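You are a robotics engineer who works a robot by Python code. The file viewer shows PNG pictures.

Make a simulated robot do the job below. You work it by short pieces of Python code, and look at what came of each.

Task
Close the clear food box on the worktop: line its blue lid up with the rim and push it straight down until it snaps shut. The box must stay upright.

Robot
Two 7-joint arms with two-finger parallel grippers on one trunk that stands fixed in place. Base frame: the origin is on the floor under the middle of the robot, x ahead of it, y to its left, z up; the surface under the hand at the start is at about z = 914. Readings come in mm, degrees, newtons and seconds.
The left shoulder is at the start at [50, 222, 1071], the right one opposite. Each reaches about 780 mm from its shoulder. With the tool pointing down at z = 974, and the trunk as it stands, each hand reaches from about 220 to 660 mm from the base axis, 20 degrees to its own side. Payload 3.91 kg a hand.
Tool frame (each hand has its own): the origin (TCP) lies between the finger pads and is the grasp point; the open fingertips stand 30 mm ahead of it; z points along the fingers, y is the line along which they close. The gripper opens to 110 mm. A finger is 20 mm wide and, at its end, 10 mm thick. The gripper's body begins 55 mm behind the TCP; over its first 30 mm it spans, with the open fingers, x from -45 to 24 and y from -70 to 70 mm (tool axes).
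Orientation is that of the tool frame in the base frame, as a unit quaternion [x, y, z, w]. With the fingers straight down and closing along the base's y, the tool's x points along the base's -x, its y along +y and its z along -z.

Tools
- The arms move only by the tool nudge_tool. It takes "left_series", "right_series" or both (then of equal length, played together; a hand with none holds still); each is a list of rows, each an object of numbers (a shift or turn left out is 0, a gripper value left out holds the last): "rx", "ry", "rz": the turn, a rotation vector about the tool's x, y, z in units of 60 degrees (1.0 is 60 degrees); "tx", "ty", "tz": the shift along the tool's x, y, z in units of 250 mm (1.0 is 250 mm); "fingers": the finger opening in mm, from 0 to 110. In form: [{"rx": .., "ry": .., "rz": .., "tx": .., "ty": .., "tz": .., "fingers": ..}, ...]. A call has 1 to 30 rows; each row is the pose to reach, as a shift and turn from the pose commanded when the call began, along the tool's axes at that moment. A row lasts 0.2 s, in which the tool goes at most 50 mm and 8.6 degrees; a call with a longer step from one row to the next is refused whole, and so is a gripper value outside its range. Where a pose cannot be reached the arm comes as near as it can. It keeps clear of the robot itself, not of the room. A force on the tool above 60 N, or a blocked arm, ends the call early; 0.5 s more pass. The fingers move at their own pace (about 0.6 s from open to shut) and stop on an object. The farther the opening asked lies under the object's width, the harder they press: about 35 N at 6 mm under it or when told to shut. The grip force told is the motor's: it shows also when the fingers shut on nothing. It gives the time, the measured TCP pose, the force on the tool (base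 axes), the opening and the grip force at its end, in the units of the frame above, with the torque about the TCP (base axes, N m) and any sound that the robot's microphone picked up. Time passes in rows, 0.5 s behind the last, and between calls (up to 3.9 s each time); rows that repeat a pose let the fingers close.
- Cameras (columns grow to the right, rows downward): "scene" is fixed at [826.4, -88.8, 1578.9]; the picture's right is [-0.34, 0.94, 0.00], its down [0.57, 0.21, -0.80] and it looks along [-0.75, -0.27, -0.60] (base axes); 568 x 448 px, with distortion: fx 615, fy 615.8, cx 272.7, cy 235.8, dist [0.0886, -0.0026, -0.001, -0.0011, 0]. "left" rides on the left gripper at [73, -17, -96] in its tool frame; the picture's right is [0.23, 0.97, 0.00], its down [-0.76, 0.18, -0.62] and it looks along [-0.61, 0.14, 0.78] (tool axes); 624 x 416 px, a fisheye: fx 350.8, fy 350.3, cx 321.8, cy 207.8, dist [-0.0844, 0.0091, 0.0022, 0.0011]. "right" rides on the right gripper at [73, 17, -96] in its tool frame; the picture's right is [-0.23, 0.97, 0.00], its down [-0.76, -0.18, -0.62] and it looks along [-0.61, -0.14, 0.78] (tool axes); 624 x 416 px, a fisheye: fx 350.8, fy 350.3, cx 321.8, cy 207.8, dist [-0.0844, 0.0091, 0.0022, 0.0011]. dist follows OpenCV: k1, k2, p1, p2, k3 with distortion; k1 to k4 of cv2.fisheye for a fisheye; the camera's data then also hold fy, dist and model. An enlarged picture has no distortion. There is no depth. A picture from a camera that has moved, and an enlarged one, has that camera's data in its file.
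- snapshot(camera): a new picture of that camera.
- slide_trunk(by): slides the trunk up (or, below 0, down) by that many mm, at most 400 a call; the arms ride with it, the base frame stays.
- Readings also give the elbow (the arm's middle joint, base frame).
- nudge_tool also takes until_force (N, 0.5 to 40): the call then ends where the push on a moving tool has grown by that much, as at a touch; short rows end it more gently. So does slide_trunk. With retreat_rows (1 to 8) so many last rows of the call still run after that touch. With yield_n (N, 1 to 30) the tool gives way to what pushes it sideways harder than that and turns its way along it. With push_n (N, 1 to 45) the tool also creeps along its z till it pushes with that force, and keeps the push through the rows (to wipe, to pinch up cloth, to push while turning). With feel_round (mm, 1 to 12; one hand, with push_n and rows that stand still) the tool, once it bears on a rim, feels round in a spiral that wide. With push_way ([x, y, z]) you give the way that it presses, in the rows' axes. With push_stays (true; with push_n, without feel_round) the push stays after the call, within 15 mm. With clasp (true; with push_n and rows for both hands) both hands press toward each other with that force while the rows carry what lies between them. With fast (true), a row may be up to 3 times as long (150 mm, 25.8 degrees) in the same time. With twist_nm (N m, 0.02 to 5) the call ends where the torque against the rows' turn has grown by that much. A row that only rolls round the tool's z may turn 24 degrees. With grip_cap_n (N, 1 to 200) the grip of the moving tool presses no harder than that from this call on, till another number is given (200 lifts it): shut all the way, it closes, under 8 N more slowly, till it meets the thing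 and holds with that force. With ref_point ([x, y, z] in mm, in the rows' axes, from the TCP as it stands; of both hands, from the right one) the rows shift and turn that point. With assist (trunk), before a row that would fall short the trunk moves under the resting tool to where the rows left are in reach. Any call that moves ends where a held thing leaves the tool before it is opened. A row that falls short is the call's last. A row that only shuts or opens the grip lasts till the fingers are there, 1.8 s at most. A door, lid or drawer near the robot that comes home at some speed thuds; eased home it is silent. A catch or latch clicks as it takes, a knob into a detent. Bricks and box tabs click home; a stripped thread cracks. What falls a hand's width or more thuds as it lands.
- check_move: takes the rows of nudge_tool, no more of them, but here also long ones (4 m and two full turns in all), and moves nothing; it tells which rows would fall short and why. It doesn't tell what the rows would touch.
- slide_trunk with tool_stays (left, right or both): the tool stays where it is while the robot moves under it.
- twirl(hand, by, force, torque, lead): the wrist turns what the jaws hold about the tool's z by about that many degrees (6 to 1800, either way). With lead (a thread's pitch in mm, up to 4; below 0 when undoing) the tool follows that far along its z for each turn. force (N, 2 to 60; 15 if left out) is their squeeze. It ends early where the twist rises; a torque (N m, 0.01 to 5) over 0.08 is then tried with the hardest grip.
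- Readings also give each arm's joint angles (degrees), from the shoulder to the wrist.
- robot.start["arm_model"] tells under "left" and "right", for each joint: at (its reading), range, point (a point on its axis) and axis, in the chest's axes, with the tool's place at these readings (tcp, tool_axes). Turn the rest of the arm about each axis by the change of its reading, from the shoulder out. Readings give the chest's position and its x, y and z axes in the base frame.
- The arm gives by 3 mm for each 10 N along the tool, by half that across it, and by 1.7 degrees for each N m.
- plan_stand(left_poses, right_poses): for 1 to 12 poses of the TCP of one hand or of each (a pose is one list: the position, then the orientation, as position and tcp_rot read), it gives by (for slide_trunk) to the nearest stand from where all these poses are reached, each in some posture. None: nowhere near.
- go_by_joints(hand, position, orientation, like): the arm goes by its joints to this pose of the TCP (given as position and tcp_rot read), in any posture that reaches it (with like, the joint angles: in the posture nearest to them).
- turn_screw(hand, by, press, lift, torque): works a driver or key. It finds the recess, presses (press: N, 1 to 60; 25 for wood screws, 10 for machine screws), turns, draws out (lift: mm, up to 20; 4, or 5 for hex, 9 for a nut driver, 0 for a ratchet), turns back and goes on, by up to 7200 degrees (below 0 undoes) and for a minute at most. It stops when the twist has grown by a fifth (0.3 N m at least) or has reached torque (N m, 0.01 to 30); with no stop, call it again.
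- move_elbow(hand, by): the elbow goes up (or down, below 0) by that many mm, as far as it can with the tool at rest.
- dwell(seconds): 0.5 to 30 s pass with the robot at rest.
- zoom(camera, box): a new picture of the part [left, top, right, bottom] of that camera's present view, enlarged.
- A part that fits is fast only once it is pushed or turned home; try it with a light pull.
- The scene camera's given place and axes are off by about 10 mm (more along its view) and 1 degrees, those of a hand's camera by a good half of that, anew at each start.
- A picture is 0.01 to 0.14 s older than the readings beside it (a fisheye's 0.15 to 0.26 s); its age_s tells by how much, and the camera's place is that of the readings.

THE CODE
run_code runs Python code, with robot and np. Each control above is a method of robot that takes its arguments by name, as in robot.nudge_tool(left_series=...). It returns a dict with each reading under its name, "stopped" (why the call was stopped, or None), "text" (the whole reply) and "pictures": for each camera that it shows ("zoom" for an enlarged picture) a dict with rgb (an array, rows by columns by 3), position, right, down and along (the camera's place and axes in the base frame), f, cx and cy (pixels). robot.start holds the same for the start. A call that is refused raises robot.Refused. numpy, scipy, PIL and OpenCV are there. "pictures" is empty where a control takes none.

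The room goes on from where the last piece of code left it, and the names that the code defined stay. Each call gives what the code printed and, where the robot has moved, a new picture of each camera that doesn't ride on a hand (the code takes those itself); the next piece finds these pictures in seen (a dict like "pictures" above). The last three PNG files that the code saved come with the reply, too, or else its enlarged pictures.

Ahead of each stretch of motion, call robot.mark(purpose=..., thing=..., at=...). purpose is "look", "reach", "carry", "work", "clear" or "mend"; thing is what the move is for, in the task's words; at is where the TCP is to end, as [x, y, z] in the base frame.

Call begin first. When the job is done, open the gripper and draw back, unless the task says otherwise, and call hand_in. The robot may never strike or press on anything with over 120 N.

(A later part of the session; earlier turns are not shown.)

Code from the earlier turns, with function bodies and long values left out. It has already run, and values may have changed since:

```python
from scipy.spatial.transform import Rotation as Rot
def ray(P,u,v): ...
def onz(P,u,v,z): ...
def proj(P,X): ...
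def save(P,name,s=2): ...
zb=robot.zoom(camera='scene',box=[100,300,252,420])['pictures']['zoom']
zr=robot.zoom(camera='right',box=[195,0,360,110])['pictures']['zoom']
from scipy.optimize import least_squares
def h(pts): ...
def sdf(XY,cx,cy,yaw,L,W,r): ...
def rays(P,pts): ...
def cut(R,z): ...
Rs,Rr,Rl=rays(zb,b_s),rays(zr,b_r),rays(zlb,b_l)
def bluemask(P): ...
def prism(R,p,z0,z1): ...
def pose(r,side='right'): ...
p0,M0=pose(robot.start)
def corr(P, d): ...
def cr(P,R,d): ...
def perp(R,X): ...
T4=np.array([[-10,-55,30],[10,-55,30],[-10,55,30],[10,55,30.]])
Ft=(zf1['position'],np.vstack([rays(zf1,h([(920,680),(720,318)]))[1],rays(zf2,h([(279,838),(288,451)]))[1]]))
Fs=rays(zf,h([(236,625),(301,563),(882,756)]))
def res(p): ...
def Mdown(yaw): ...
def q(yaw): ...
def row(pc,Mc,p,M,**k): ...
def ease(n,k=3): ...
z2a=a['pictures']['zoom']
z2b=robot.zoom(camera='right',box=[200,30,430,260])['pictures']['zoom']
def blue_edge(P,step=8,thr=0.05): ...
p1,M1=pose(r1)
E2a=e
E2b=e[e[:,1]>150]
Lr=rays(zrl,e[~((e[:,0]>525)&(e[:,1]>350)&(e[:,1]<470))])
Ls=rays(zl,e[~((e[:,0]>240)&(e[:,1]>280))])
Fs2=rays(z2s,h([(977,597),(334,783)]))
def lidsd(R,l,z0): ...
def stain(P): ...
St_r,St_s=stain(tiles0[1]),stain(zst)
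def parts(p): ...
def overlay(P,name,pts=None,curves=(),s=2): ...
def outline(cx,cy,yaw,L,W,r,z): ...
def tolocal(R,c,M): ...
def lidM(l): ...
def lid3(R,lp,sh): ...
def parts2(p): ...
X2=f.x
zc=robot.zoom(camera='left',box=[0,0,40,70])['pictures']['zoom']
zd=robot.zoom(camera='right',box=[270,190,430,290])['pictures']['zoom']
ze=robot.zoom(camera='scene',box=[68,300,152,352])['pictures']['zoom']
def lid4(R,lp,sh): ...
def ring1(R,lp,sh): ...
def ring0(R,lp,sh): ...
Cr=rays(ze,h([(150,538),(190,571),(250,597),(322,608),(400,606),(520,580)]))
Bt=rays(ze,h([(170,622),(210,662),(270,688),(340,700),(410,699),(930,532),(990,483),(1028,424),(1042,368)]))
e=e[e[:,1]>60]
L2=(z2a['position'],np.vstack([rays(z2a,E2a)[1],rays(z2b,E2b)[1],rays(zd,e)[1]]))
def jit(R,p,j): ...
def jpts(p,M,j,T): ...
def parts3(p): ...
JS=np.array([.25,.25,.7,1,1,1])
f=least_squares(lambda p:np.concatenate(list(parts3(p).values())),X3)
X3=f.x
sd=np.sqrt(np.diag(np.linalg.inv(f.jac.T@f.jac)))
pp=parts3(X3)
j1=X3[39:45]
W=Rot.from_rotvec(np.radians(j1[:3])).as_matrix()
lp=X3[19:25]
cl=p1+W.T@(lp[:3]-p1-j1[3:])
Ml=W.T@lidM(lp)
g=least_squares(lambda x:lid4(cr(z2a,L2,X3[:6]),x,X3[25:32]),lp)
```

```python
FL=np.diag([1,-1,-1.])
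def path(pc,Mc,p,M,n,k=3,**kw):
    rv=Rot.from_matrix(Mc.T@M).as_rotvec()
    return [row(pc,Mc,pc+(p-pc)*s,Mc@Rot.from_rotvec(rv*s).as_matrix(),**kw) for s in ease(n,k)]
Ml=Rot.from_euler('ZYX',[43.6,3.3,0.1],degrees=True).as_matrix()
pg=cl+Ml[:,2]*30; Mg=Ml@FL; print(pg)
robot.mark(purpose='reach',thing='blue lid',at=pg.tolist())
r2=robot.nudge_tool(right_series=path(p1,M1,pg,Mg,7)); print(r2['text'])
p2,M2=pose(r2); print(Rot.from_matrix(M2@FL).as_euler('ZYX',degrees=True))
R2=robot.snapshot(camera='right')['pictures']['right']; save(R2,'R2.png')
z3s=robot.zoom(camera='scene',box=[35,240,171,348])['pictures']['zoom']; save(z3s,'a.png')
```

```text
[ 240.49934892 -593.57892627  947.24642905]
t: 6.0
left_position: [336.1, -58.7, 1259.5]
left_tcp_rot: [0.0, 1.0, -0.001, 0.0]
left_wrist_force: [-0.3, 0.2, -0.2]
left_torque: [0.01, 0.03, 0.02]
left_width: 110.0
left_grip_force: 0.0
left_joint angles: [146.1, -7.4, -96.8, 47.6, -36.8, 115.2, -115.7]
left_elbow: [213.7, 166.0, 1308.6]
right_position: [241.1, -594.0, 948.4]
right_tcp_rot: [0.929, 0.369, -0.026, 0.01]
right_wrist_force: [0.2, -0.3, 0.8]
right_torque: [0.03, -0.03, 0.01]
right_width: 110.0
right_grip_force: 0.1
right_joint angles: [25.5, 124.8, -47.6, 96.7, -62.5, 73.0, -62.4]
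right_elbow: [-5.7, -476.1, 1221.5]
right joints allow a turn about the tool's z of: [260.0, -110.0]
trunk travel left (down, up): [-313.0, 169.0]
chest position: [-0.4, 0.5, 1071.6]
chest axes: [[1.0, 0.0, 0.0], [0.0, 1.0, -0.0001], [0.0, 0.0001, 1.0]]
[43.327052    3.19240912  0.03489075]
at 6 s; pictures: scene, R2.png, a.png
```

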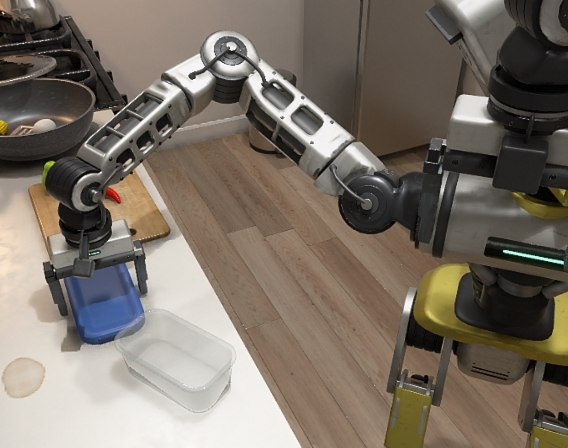

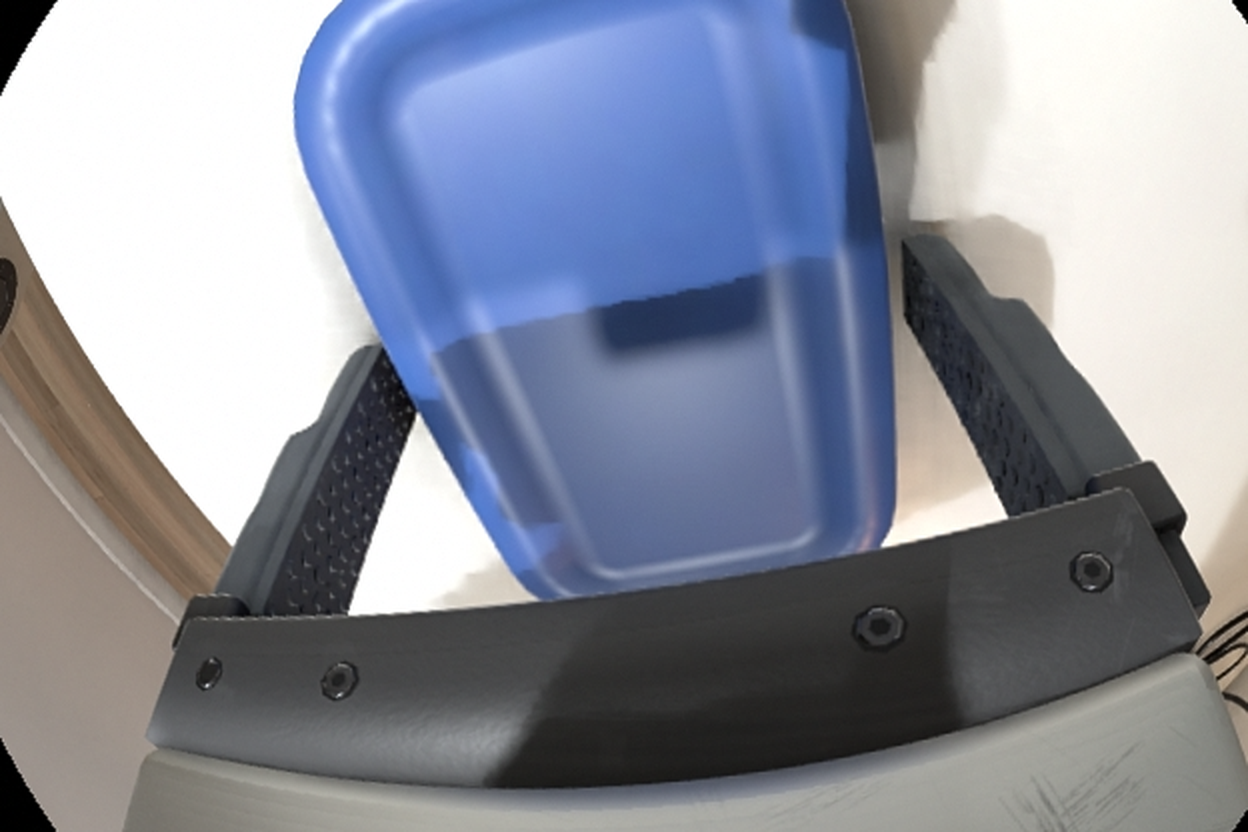

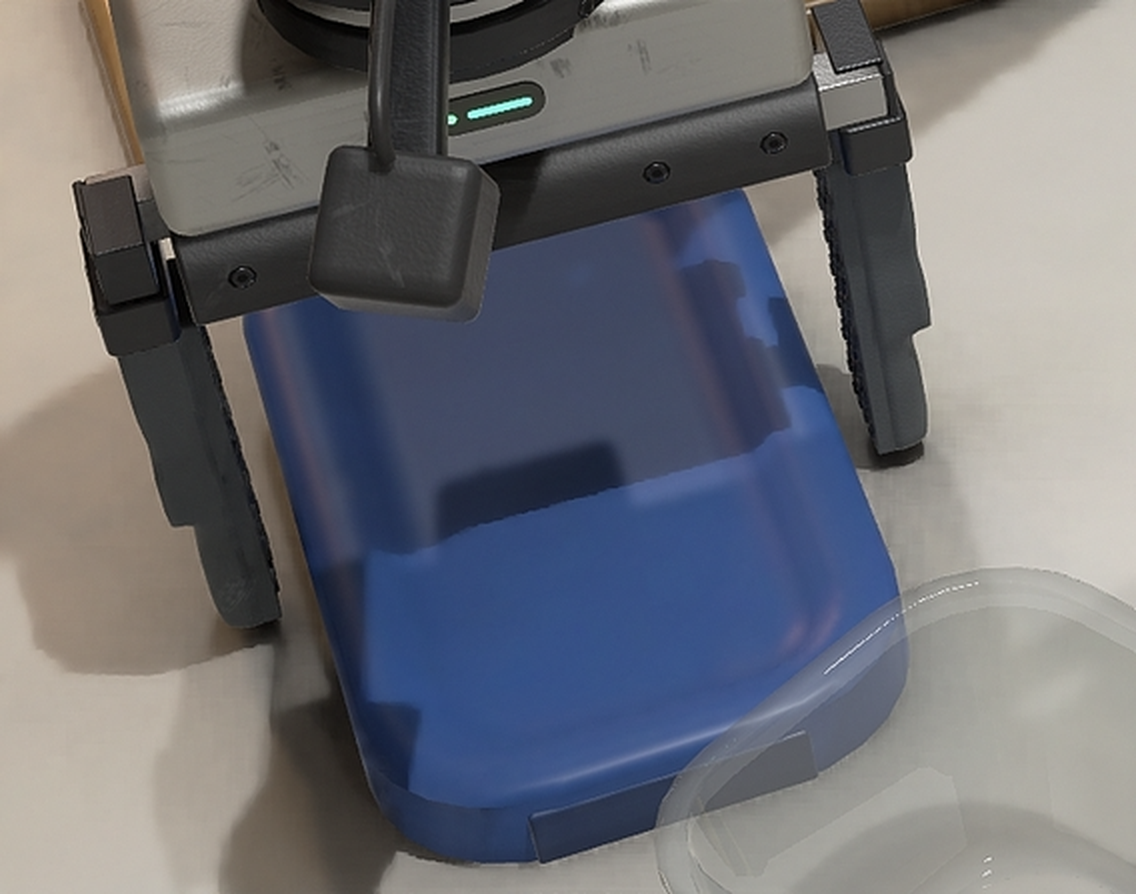

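```python
z3a=robot.zoom(camera='right',box=[130,0,460,130])['pictures']['zoom']
z3b=robot.zoom(camera='right',box=[200,50,470,320])['pictures']['zoom']
robot.mark(purpose='reach',thing='blue lid',at=p2.tolist())
r3=robot.nudge_tool(right_series=[dict(fingers=0)]); print(r3['text'])
p3,M3=pose(r3)
z4a=robot.zoom(camera='right',box=[130,0,460,130])['pictures']['zoom']
z4b=robot.zoom(camera='right',box=[200,50,470,320])['pictures']['zoom']
z4s=robot.zoom(camera='scene',box=[35,240,171,348])['pictures']['zoom']
save(z4a,'a.png');save(z4b,'b.png');save(z4s,'c.png')
```

```text
t: 6.9
left_position: [336.1, -58.8, 1259.5]
left_tcp_rot: [0.0, 1.0, -0.001, 0.0]
left_wrist_force: [0.3, 0.2, 0.5]
left_mean force: [0.19, -0.08, 0.05]
left_torque: [-0.03, -0.01, 0.01]
left_width: 110.0
left_grip_force: 0.1
left_joint angles: [146.0, -7.4, -96.8, 47.6, -36.8, 115.2, -115.7]
left_elbow: [213.7, 166.0, 1308.6]
right_position: [241.1, -594.1, 948.2]
right_tcp_rot: [0.929, 0.369, -0.026, 0.01]
right_wrist_force: [-0.6, -0.1, 0.4]
right_mean force: [0.09, -0.24, 0.18]
right_torque: [-0.05, -0.02, 0.02]
right_width: 97.4
right_grip_force: 35.0
right_joint angles: [25.5, 124.8, -47.6, 96.7, -62.5, 73.0, -62.4]
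right_elbow: [-5.7, -476.1, 1221.5]
right joints allow a turn about the tool's z of: [260.0, -110.0]
trunk travel left (down, up): [-313.0, 169.0]
chest position: [-0.4, 0.5, 1071.6]
chest axes: [[1.0, 0.0, 0.0], [0.0, 1.0, 0.0], [0.0, 0.0, 1.0]]
at 7 s; pictures: scene, a.png, b.png, c.png
```

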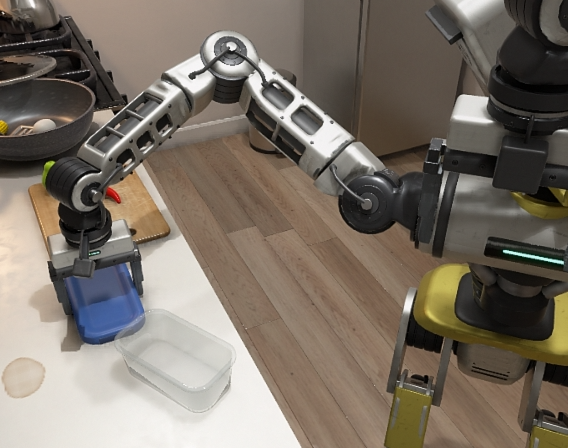

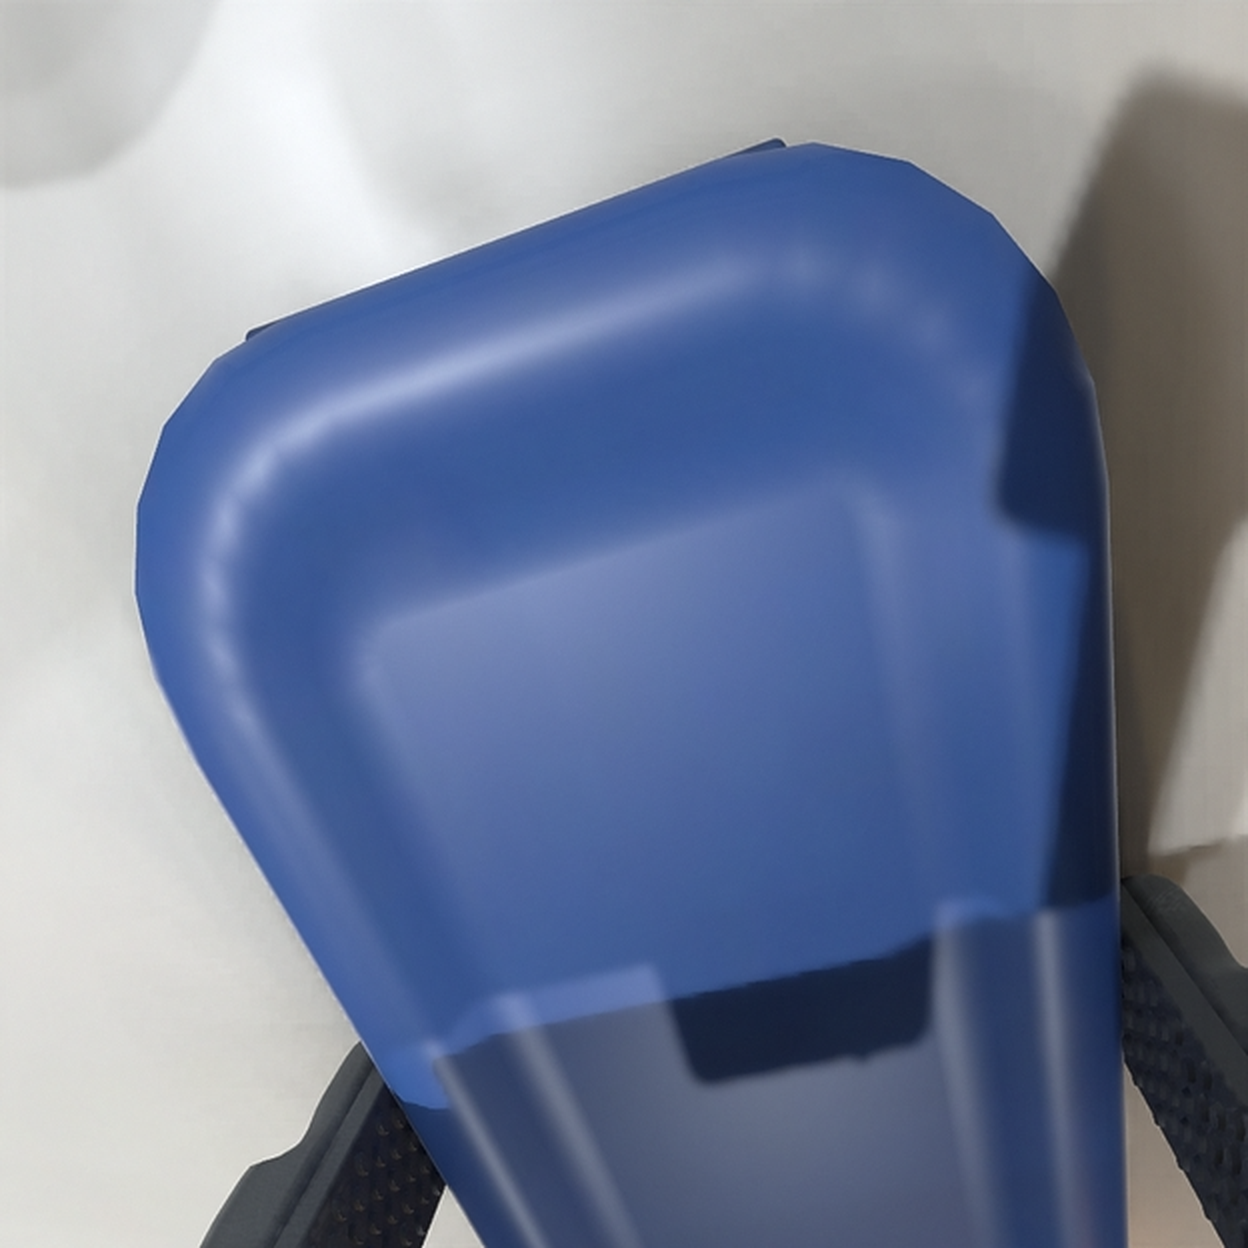

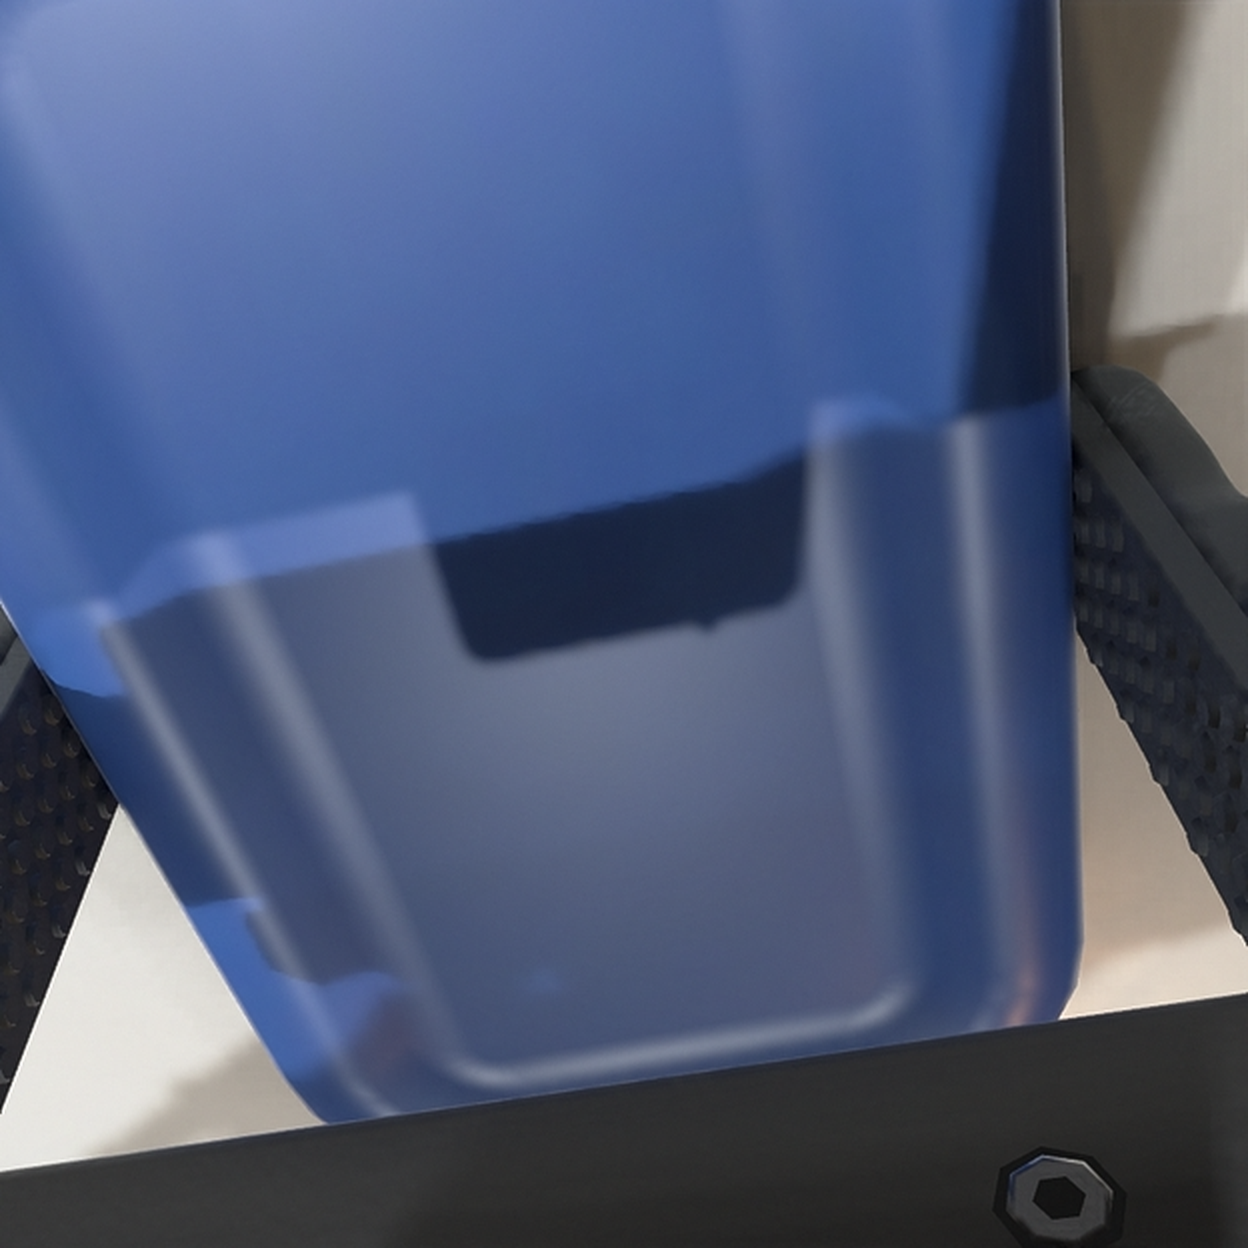

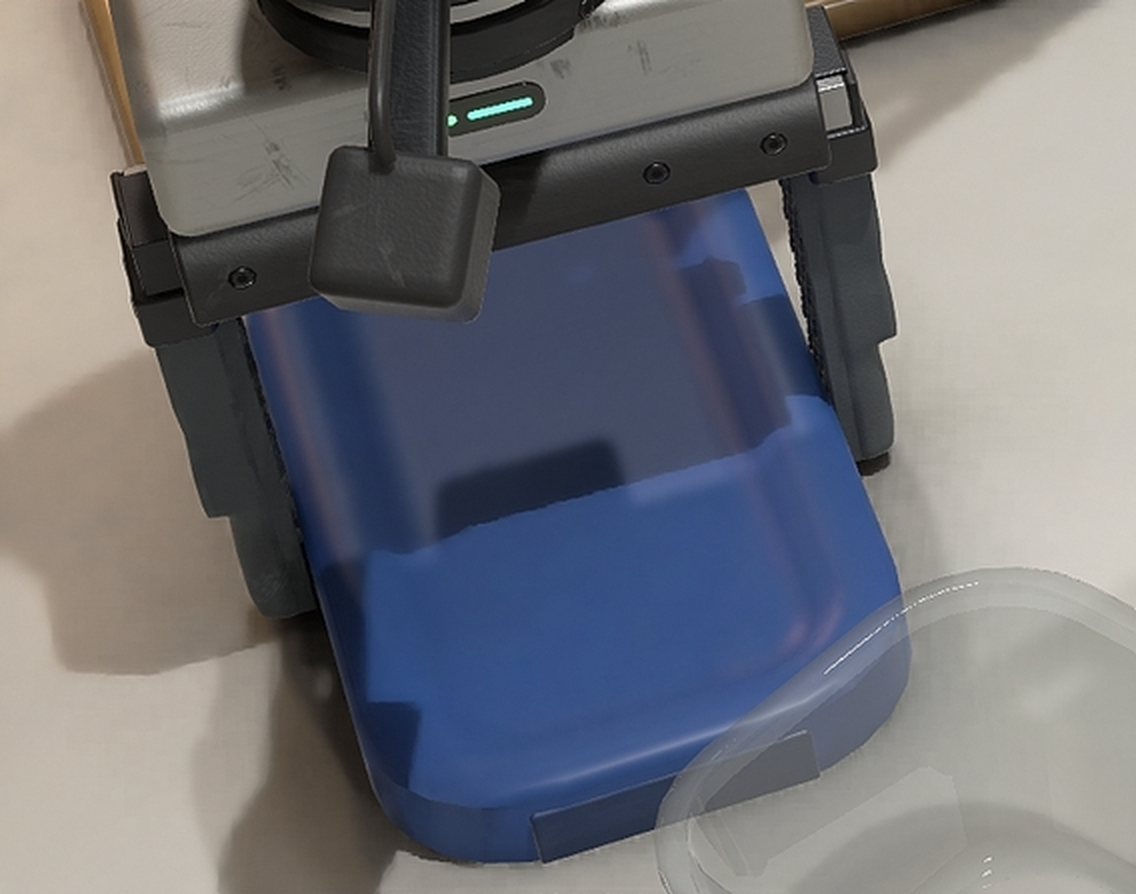

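```python
def inhand(Pa,Pb,p,M,X=None,show=False):
    X=X3 if X is None else X
    ea=blue_edge(Pa,10,.09); ea=ea[~((ea[:,0]>115)&(ea[:,0]<400)&(ea[:,1]<180))]; ea=ea[ea[:,1]<420]
    eb=blue_edge(Pb,6,.06); eb=eb[((eb[:,0]<170)&(eb[:,1]>415)&(eb[:,1]<550))|((eb[:,0]>525)&(eb[:,1]>340)&(eb[:,1]<500))]
    R=cr(Pa,(Pa['position'],np.vstack([rays(Pa,ea)[1],rays(Pb,eb)[1]])),X[:6]); R=tolocal(R,p,M@FL)
    g=least_squares(lambda x:lid4(R,x,X[25:32])/.2,[0,0,-30,0,0,0],loss='soft_l1'); print('lid in hand',g.x.round(2),np.median(np.abs(g.fun))*.2,len(eb)); return g.x
inhand(z3a,z3b,p2,M2); lh=inhand(z4a,z4b,p3,M3)
from scipy.interpolate import PchipInterpolator
Mb=Rot.from_euler('z',74.9,degrees=True).as_matrix()
Mh=Mb@lidM(lh).T; ph=np.array([332.8,-415.8,997])-Mh@lh[:3]; Mh=Mh@FL; print(ph)
ctrl=np.array([p3,p3+[0,0,70],p3+[0,0,125],[*(p3[:2]*.5+ph[:2]*.5),1050],[*ph[:2],1050],ph])
from math import comb
tt=np.linspace(0,1,400); B=sum(comb(5,i)*(tt**i*(1-tt)**(5-i))[:,None]*ctrl[i] for i in range(6))
sl=np.r_[0,np.cumsum(np.linalg.norm(np.diff(B,axis=0),axis=1))]; sl/=sl[-1]
rv=Rot.from_matrix(M3.T@Mh).as_rotvec(); rows=[]
for s in ease(14,4):
    p=np.array([np.interp(s,sl,B[:,k]) for k in range(3)]); u=np.linalg.norm(p[:2]-p3[:2])/np.linalg.norm(ph[:2]-p3[:2])
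    print(p.round(0),round(u,2)); rows.append(row(p3,M3,p,M3@Rot.from_rotvec(rv*u).as_matrix()))
print(robot.check_move(right_series=rows)['text'])
```

```text
lid in hand [ -0.11   1.43 -31.58   1.59   0.36  -0.3 ] 0.04487943441279222 48
lid in hand [ -0.64   0.93 -23.26   2.7    2.18  -9.4 ] 0.49003069108259506 90
[ 337.3016051  -417.31559322 1019.79320973]
[ 241. -594.  955.] 0.0
[ 241. -594.  967.] 0.0
[ 242. -593.  986.] 0.01
[ 245. -587. 1011.] 0.04
[ 252. -574. 1031.] 0.11
[ 263. -554. 1043.] 0.23
[ 275. -532. 1048.] 0.35
[ 287. -510. 1050.] 0.48
[ 299. -488. 1049.] 0.6
[ 311. -465. 1046.] 0.73
[ 323. -443. 1040.] 0.85
[ 332. -428. 1034.] 0.94
[ 336. -419. 1026.] 0.99
[ 337. -417. 1020.] 1.0
every row is in reach
at 7 s; pictures: scene
```

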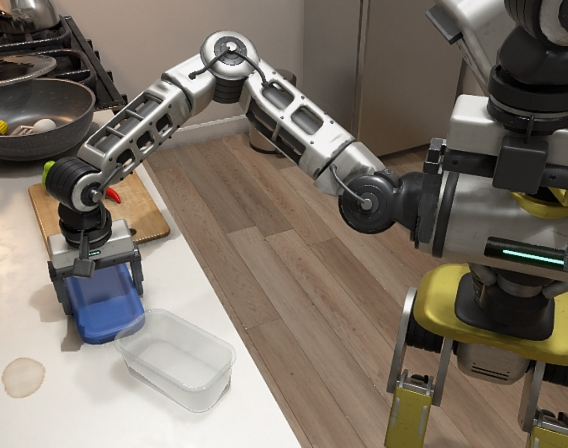

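```python
for P,p,M in ((zr,p0,M0),(z2a,p1,M1),(z3a,p2,M2),(z4a,p3,M3)):
    print(((P['position']-p)@M).round(1),(P['right']@M).round(4),(P['along']@M).round(4),P['f'],P['cx'],P['cy'])
def edges_ab(Pa,Pb):
    ea=blue_edge(Pa,10,.09); ea=ea[~((ea[:,0]>115)&(ea[:,0]<400)&(ea[:,1]<180))]; ea=ea[ea[:,1]<420]
    eb=blue_edge(Pb,6,.06); eb=eb[((eb[:,0]<170)&(eb[:,1]>415)&(eb[:,1]<550))|((eb[:,0]>525)&(eb[:,1]>340)&(eb[:,1]<500))]
    return ea,eb
ea,eb=edges_ab(z4a,z4b)
O=outline(0,0,0,*X3[25:28],-31.5+X3[28])@(M3@FL).T+p3
overlay(z4a,'a.png',ea,[(proj(corr(z4a,X3[:6]),O),(255,255,0))]);overlay(z4b,'b.png',eb,[(proj(corr(z4b,X3[:6]),O),(255,255,0))])
```

```text
[ 73.9  17.7 -95.5] [-0.2269  0.974   0.0014] [-0.607  -0.1426  0.7818] 1057.3 486.9 864.7
[ 73.8  16.  -96.9] [-0.2264  0.974   0.0008] [-0.6058 -0.1415  0.783 ] 576.4 342.6 604.8
[ 72.7  15.8 -96.2] [-0.2267  0.974  -0.0025] [-0.6062 -0.1391  0.7831] 484.6 376.8 571.4
[ 72.7  15.8 -96.2] [-0.2265  0.974  -0.0032] [-0.606  -0.1384  0.7833] 484.6 376.8 571.4
at 7 s; pictures: a.png, b.png
```

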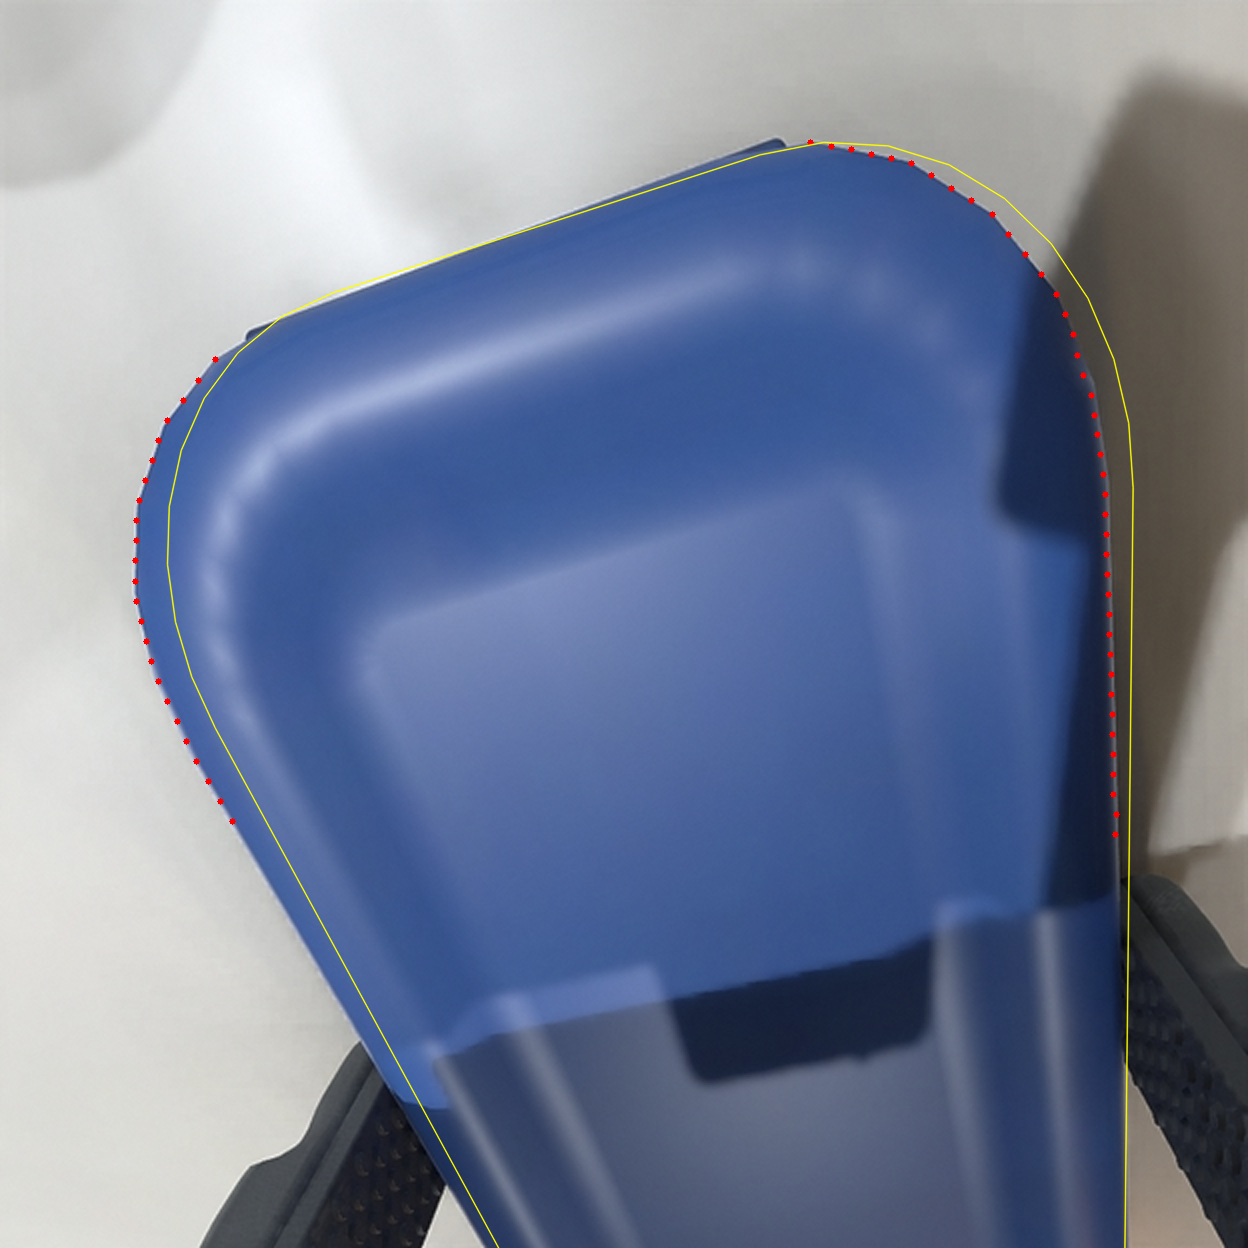

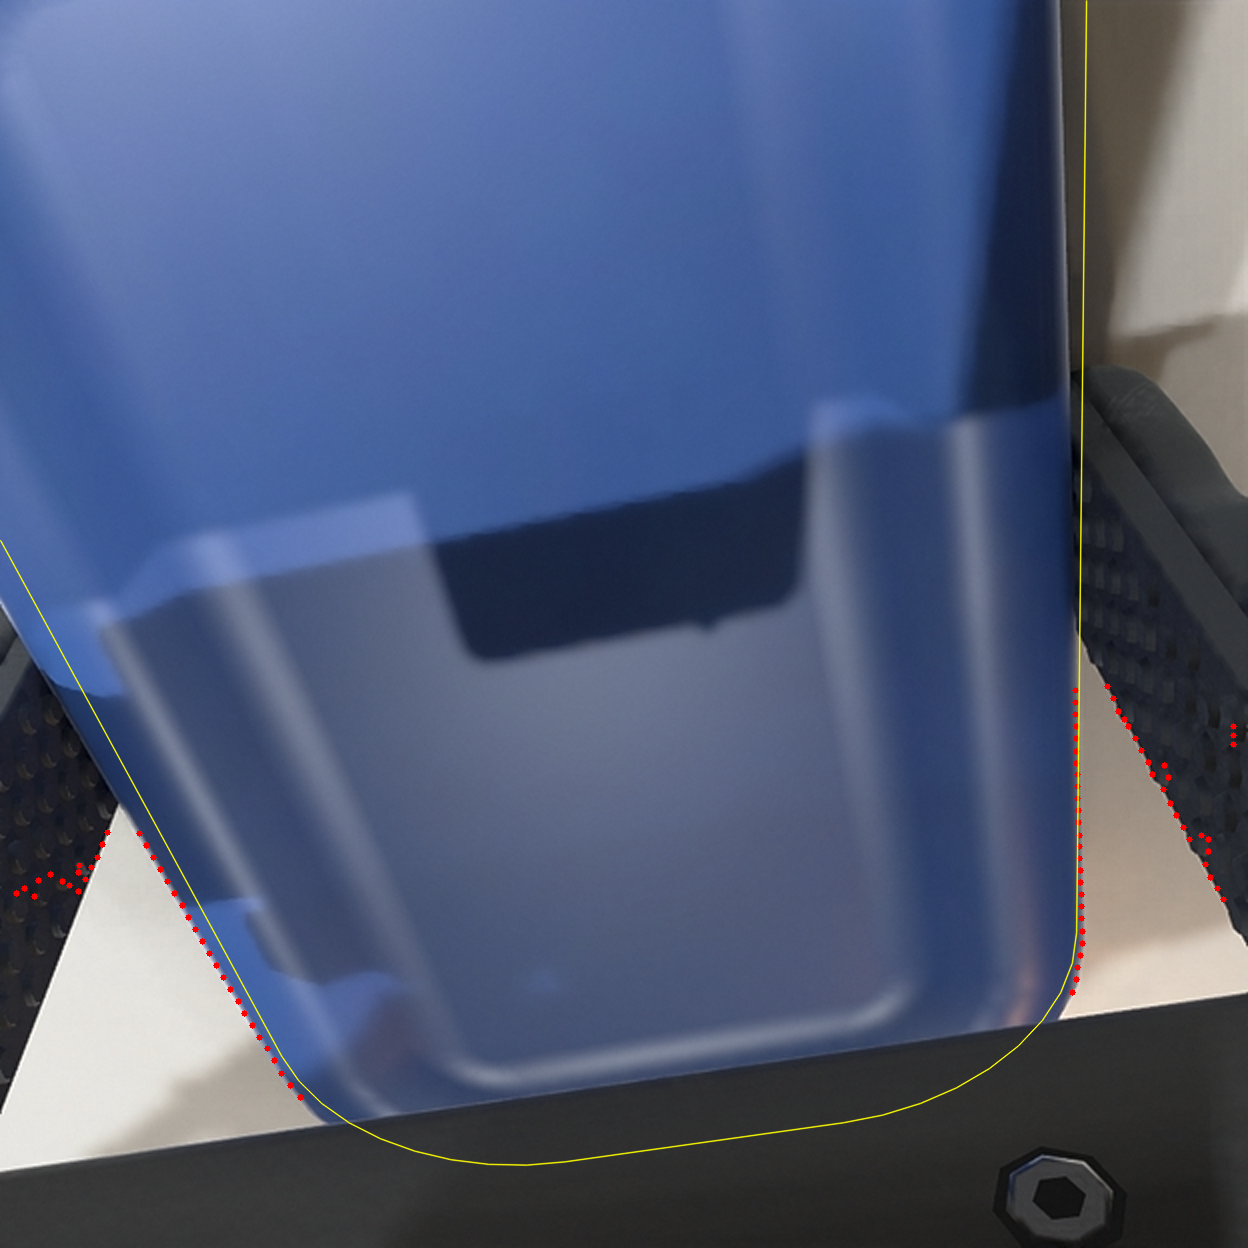

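```python
def campose(P):
    # tool pose from the hand camera's given place
    A=np.stack([P['right'],P['down'],P['along']],1); M=Rot.from_matrix(A@A_t.T).as_matrix(); return P['position']-M@c_t,M
A_t=np.mean([M.T@np.stack([P['right'],P['down'],P['along']],1) for P,M in ((zr,M0),(z2a,M1),(z3a,M2))],0); c_t=np.array([73.3,16.7,-96.2])
def hand_rays(Pa,Pb):
    ea,eb=edges_ab(Pa,Pb); ea=ea[~((ea[:,0]>520)&(ea[:,1]>140))|True]
    eb=eb[((eb[:,0]<170)&(np.abs(eb[:,0]-(69.5+(eb[:,1]-416.5)*.608))<9))|((eb[:,0]>525)&(eb[:,0]<549))]
    return (Pa['position'],np.vstack([rays(Pa,ea)[1],rays(Pb,eb)[1]]))
def inhand(Pa,Pb):
    p,M=campose(Pa); R=tolocal(cr(Pa,hand_rays(Pa,Pb),X3[:6]),p,M@FL)
    g=least_squares(lambda x:lid4(R,x,X3[25:32])/.2,[0,0,-31,1,0,0],loss='soft_l1'); print('lid in hand',g.x.round(2),np.median(np.abs(g.fun))*.2,p.round(1)); return g.x
inhand(z3a,z3b); lh=inhand(z4a,z4b)
assert abs(lh[2]+31.5)<1.5 and abs(lh[5])<2
lh[4:]=[0.2,0]
Mb=Rot.from_euler('z',75.3,degrees=True).as_matrix()
Mh=Mb@lidM(lh).T; ph=np.array([333,-414.8,998])-Mh@lh[:3]; Mh=Mh@FL; print(ph)
ctrl=np.array([p3,p3+[0,0,70],p3+[0,0,130],[*(p3[:2]*.5+ph[:2]*.5),1052],[*ph[:2],1052],ph])
B=sum(comb(5,i)*(tt**i*(1-tt)**(5-i))[:,None]*ctrl[i] for i in range(6))
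sl=np.r_[0,np.cumsum(np.linalg.norm(np.diff(B,axis=0),axis=1))]; sl/=sl[-1]
rv=Rot.from_matrix(M3.T@Mh).as_rotvec(); rows=[]
for s in ease(14,4):
    p=np.array([np.interp(s,sl,B[:,k]) for k in range(3)]); u=np.linalg.norm(p[:2]-p3[:2])/np.linalg.norm(ph[:2]-p3[:2])
    rows.append(row(p3,M3,p,M3@Rot.from_rotvec(rv*u).as_matrix()))
robot.mark(purpose='carry',thing='blue lid',at=ph.tolist())
r4=robot.nudge_tool(right_series=rows); print(r4['text'])
```

```text
lid in hand [  0.42   0.82 -31.53   1.59   0.36  -0.15] 0.044879350781734585 [ 240.2 -593.9  948.4]
lid in hand [  0.32   1.03 -29.64   1.6    0.32   0.09] 0.04301003398872005 [ 240.3 -594.   948.2]
Traceback (most recent call last):
  File "code19", line 14, in <module>
    assert abs(lh[2]+31.5)<1.5 and abs(lh[5])<2
           ^^^^^^^^^^^^^^^^^^^^^^^^^^^^^^^^^^^^
AssertionError
at 7 s; pictures: none, as the robot has not moved
```

```python
lh[4:]=[0.2,0]
Mb=Rot.from_euler('z',75.3,degrees=True).as_matrix()
Mh=Mb@lidM(lh).T; ph=np.array([333,-414.8,999])-Mh@lh[:3]; Mh=Mh@FL; print(ph)
ctrl=np.array([p3,p3+[0,0,70],p3+[0,0,130],[*(p3[:2]*.5+ph[:2]*.5),1052],[*ph[:2],1052],ph])
B=sum(comb(5,i)*(tt**i*(1-tt)**(5-i))[:,None]*ctrl[i] for i in range(6))
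sl=np.r_[0,np.cumsum(np.linalg.norm(np.diff(B,axis=0),axis=1))]; sl/=sl[-1]
rv=Rot.from_matrix(M3.T@Mh).as_rotvec(); rows=[]
for s in ease(14,4):
    p=np.array([np.interp(s,sl,B[:,k]) for k in range(3)]); u=np.linalg.norm(p[:2]-p3[:2])/np.linalg.norm(ph[:2]-p3[:2])
    rows.append(row(p3,M3,p,M3@Rot.from_rotvec(rv*u).as_matrix()))
robot.mark(purpose='carry',thing='blue lid',at=ph.tolist())
r4=robot.nudge_tool(right_series=rows); print(r4['stopped'])
r4=robot.dwell(seconds=0.5); print(r4['text'])
p4,M4=pose(r4)
z5a=robot.zoom(camera='right',box=[130,0,460,130])['pictures']['zoom']
z5b=robot.zoom(camera='right',box=[200,50,470,320])['pictures']['zoom']
z5s=robot.zoom(camera='scene',box=[85,280,255,414])['pictures']['zoom']
z5l=robot.zoom(camera='left',box=[10,0,130,100])['pictures']['zoom']
save(z5a,'a.png');save(z5s,'b.png');save(z5l,'c.png')
```

```text
[ 333.87302958 -415.49671579 1028.63526932]
None
t: 10.6
left_position: [336.2, -58.8, 1259.5]
left_tcp_rot: [0.0, 1.0, -0.001, 0.0]
left_wrist_force: [-0.9, -0.1, -1.0]
left_mean force: [0.14, 0.22, 0.56]
left_torque: [0.0, -0.02, 0.02]
left_width: 110.0
left_grip_force: 0.0
left_joint angles: [146.1, -7.5, -96.8, 47.5, -36.8, 115.3, -115.7]
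left_elbow: [213.7, 166.0, 1308.6]
right_position: [335.0, -413.5, 1027.3]
right_tcp_rot: [0.801, 0.599, -0.001, 0.0]
right_wrist_force: [0.4, -0.1, -0.8]
right_mean force: [0.02, -0.06, -0.35]
right_torque: [0.01, -0.02, -0.01]
right_width: 97.4
right_grip_force: 35.6
right_joint angles: [5.7, 129.2, -5.5, 108.9, -52.3, 79.7, -62.2]
right_elbow: [49.1, -454.3, 1257.0]
trunk travel left (down, up): [-313.0, 169.0]
chest position: [-0.4, 0.5, 1071.4]
chest axes: [[1.0, 0.0, 0.0], [0.0, 1.0, 0.0], [0.0, 0.0, 1.0]]
at 11 s; pictures: scene, a.png, b.png, c.png
```

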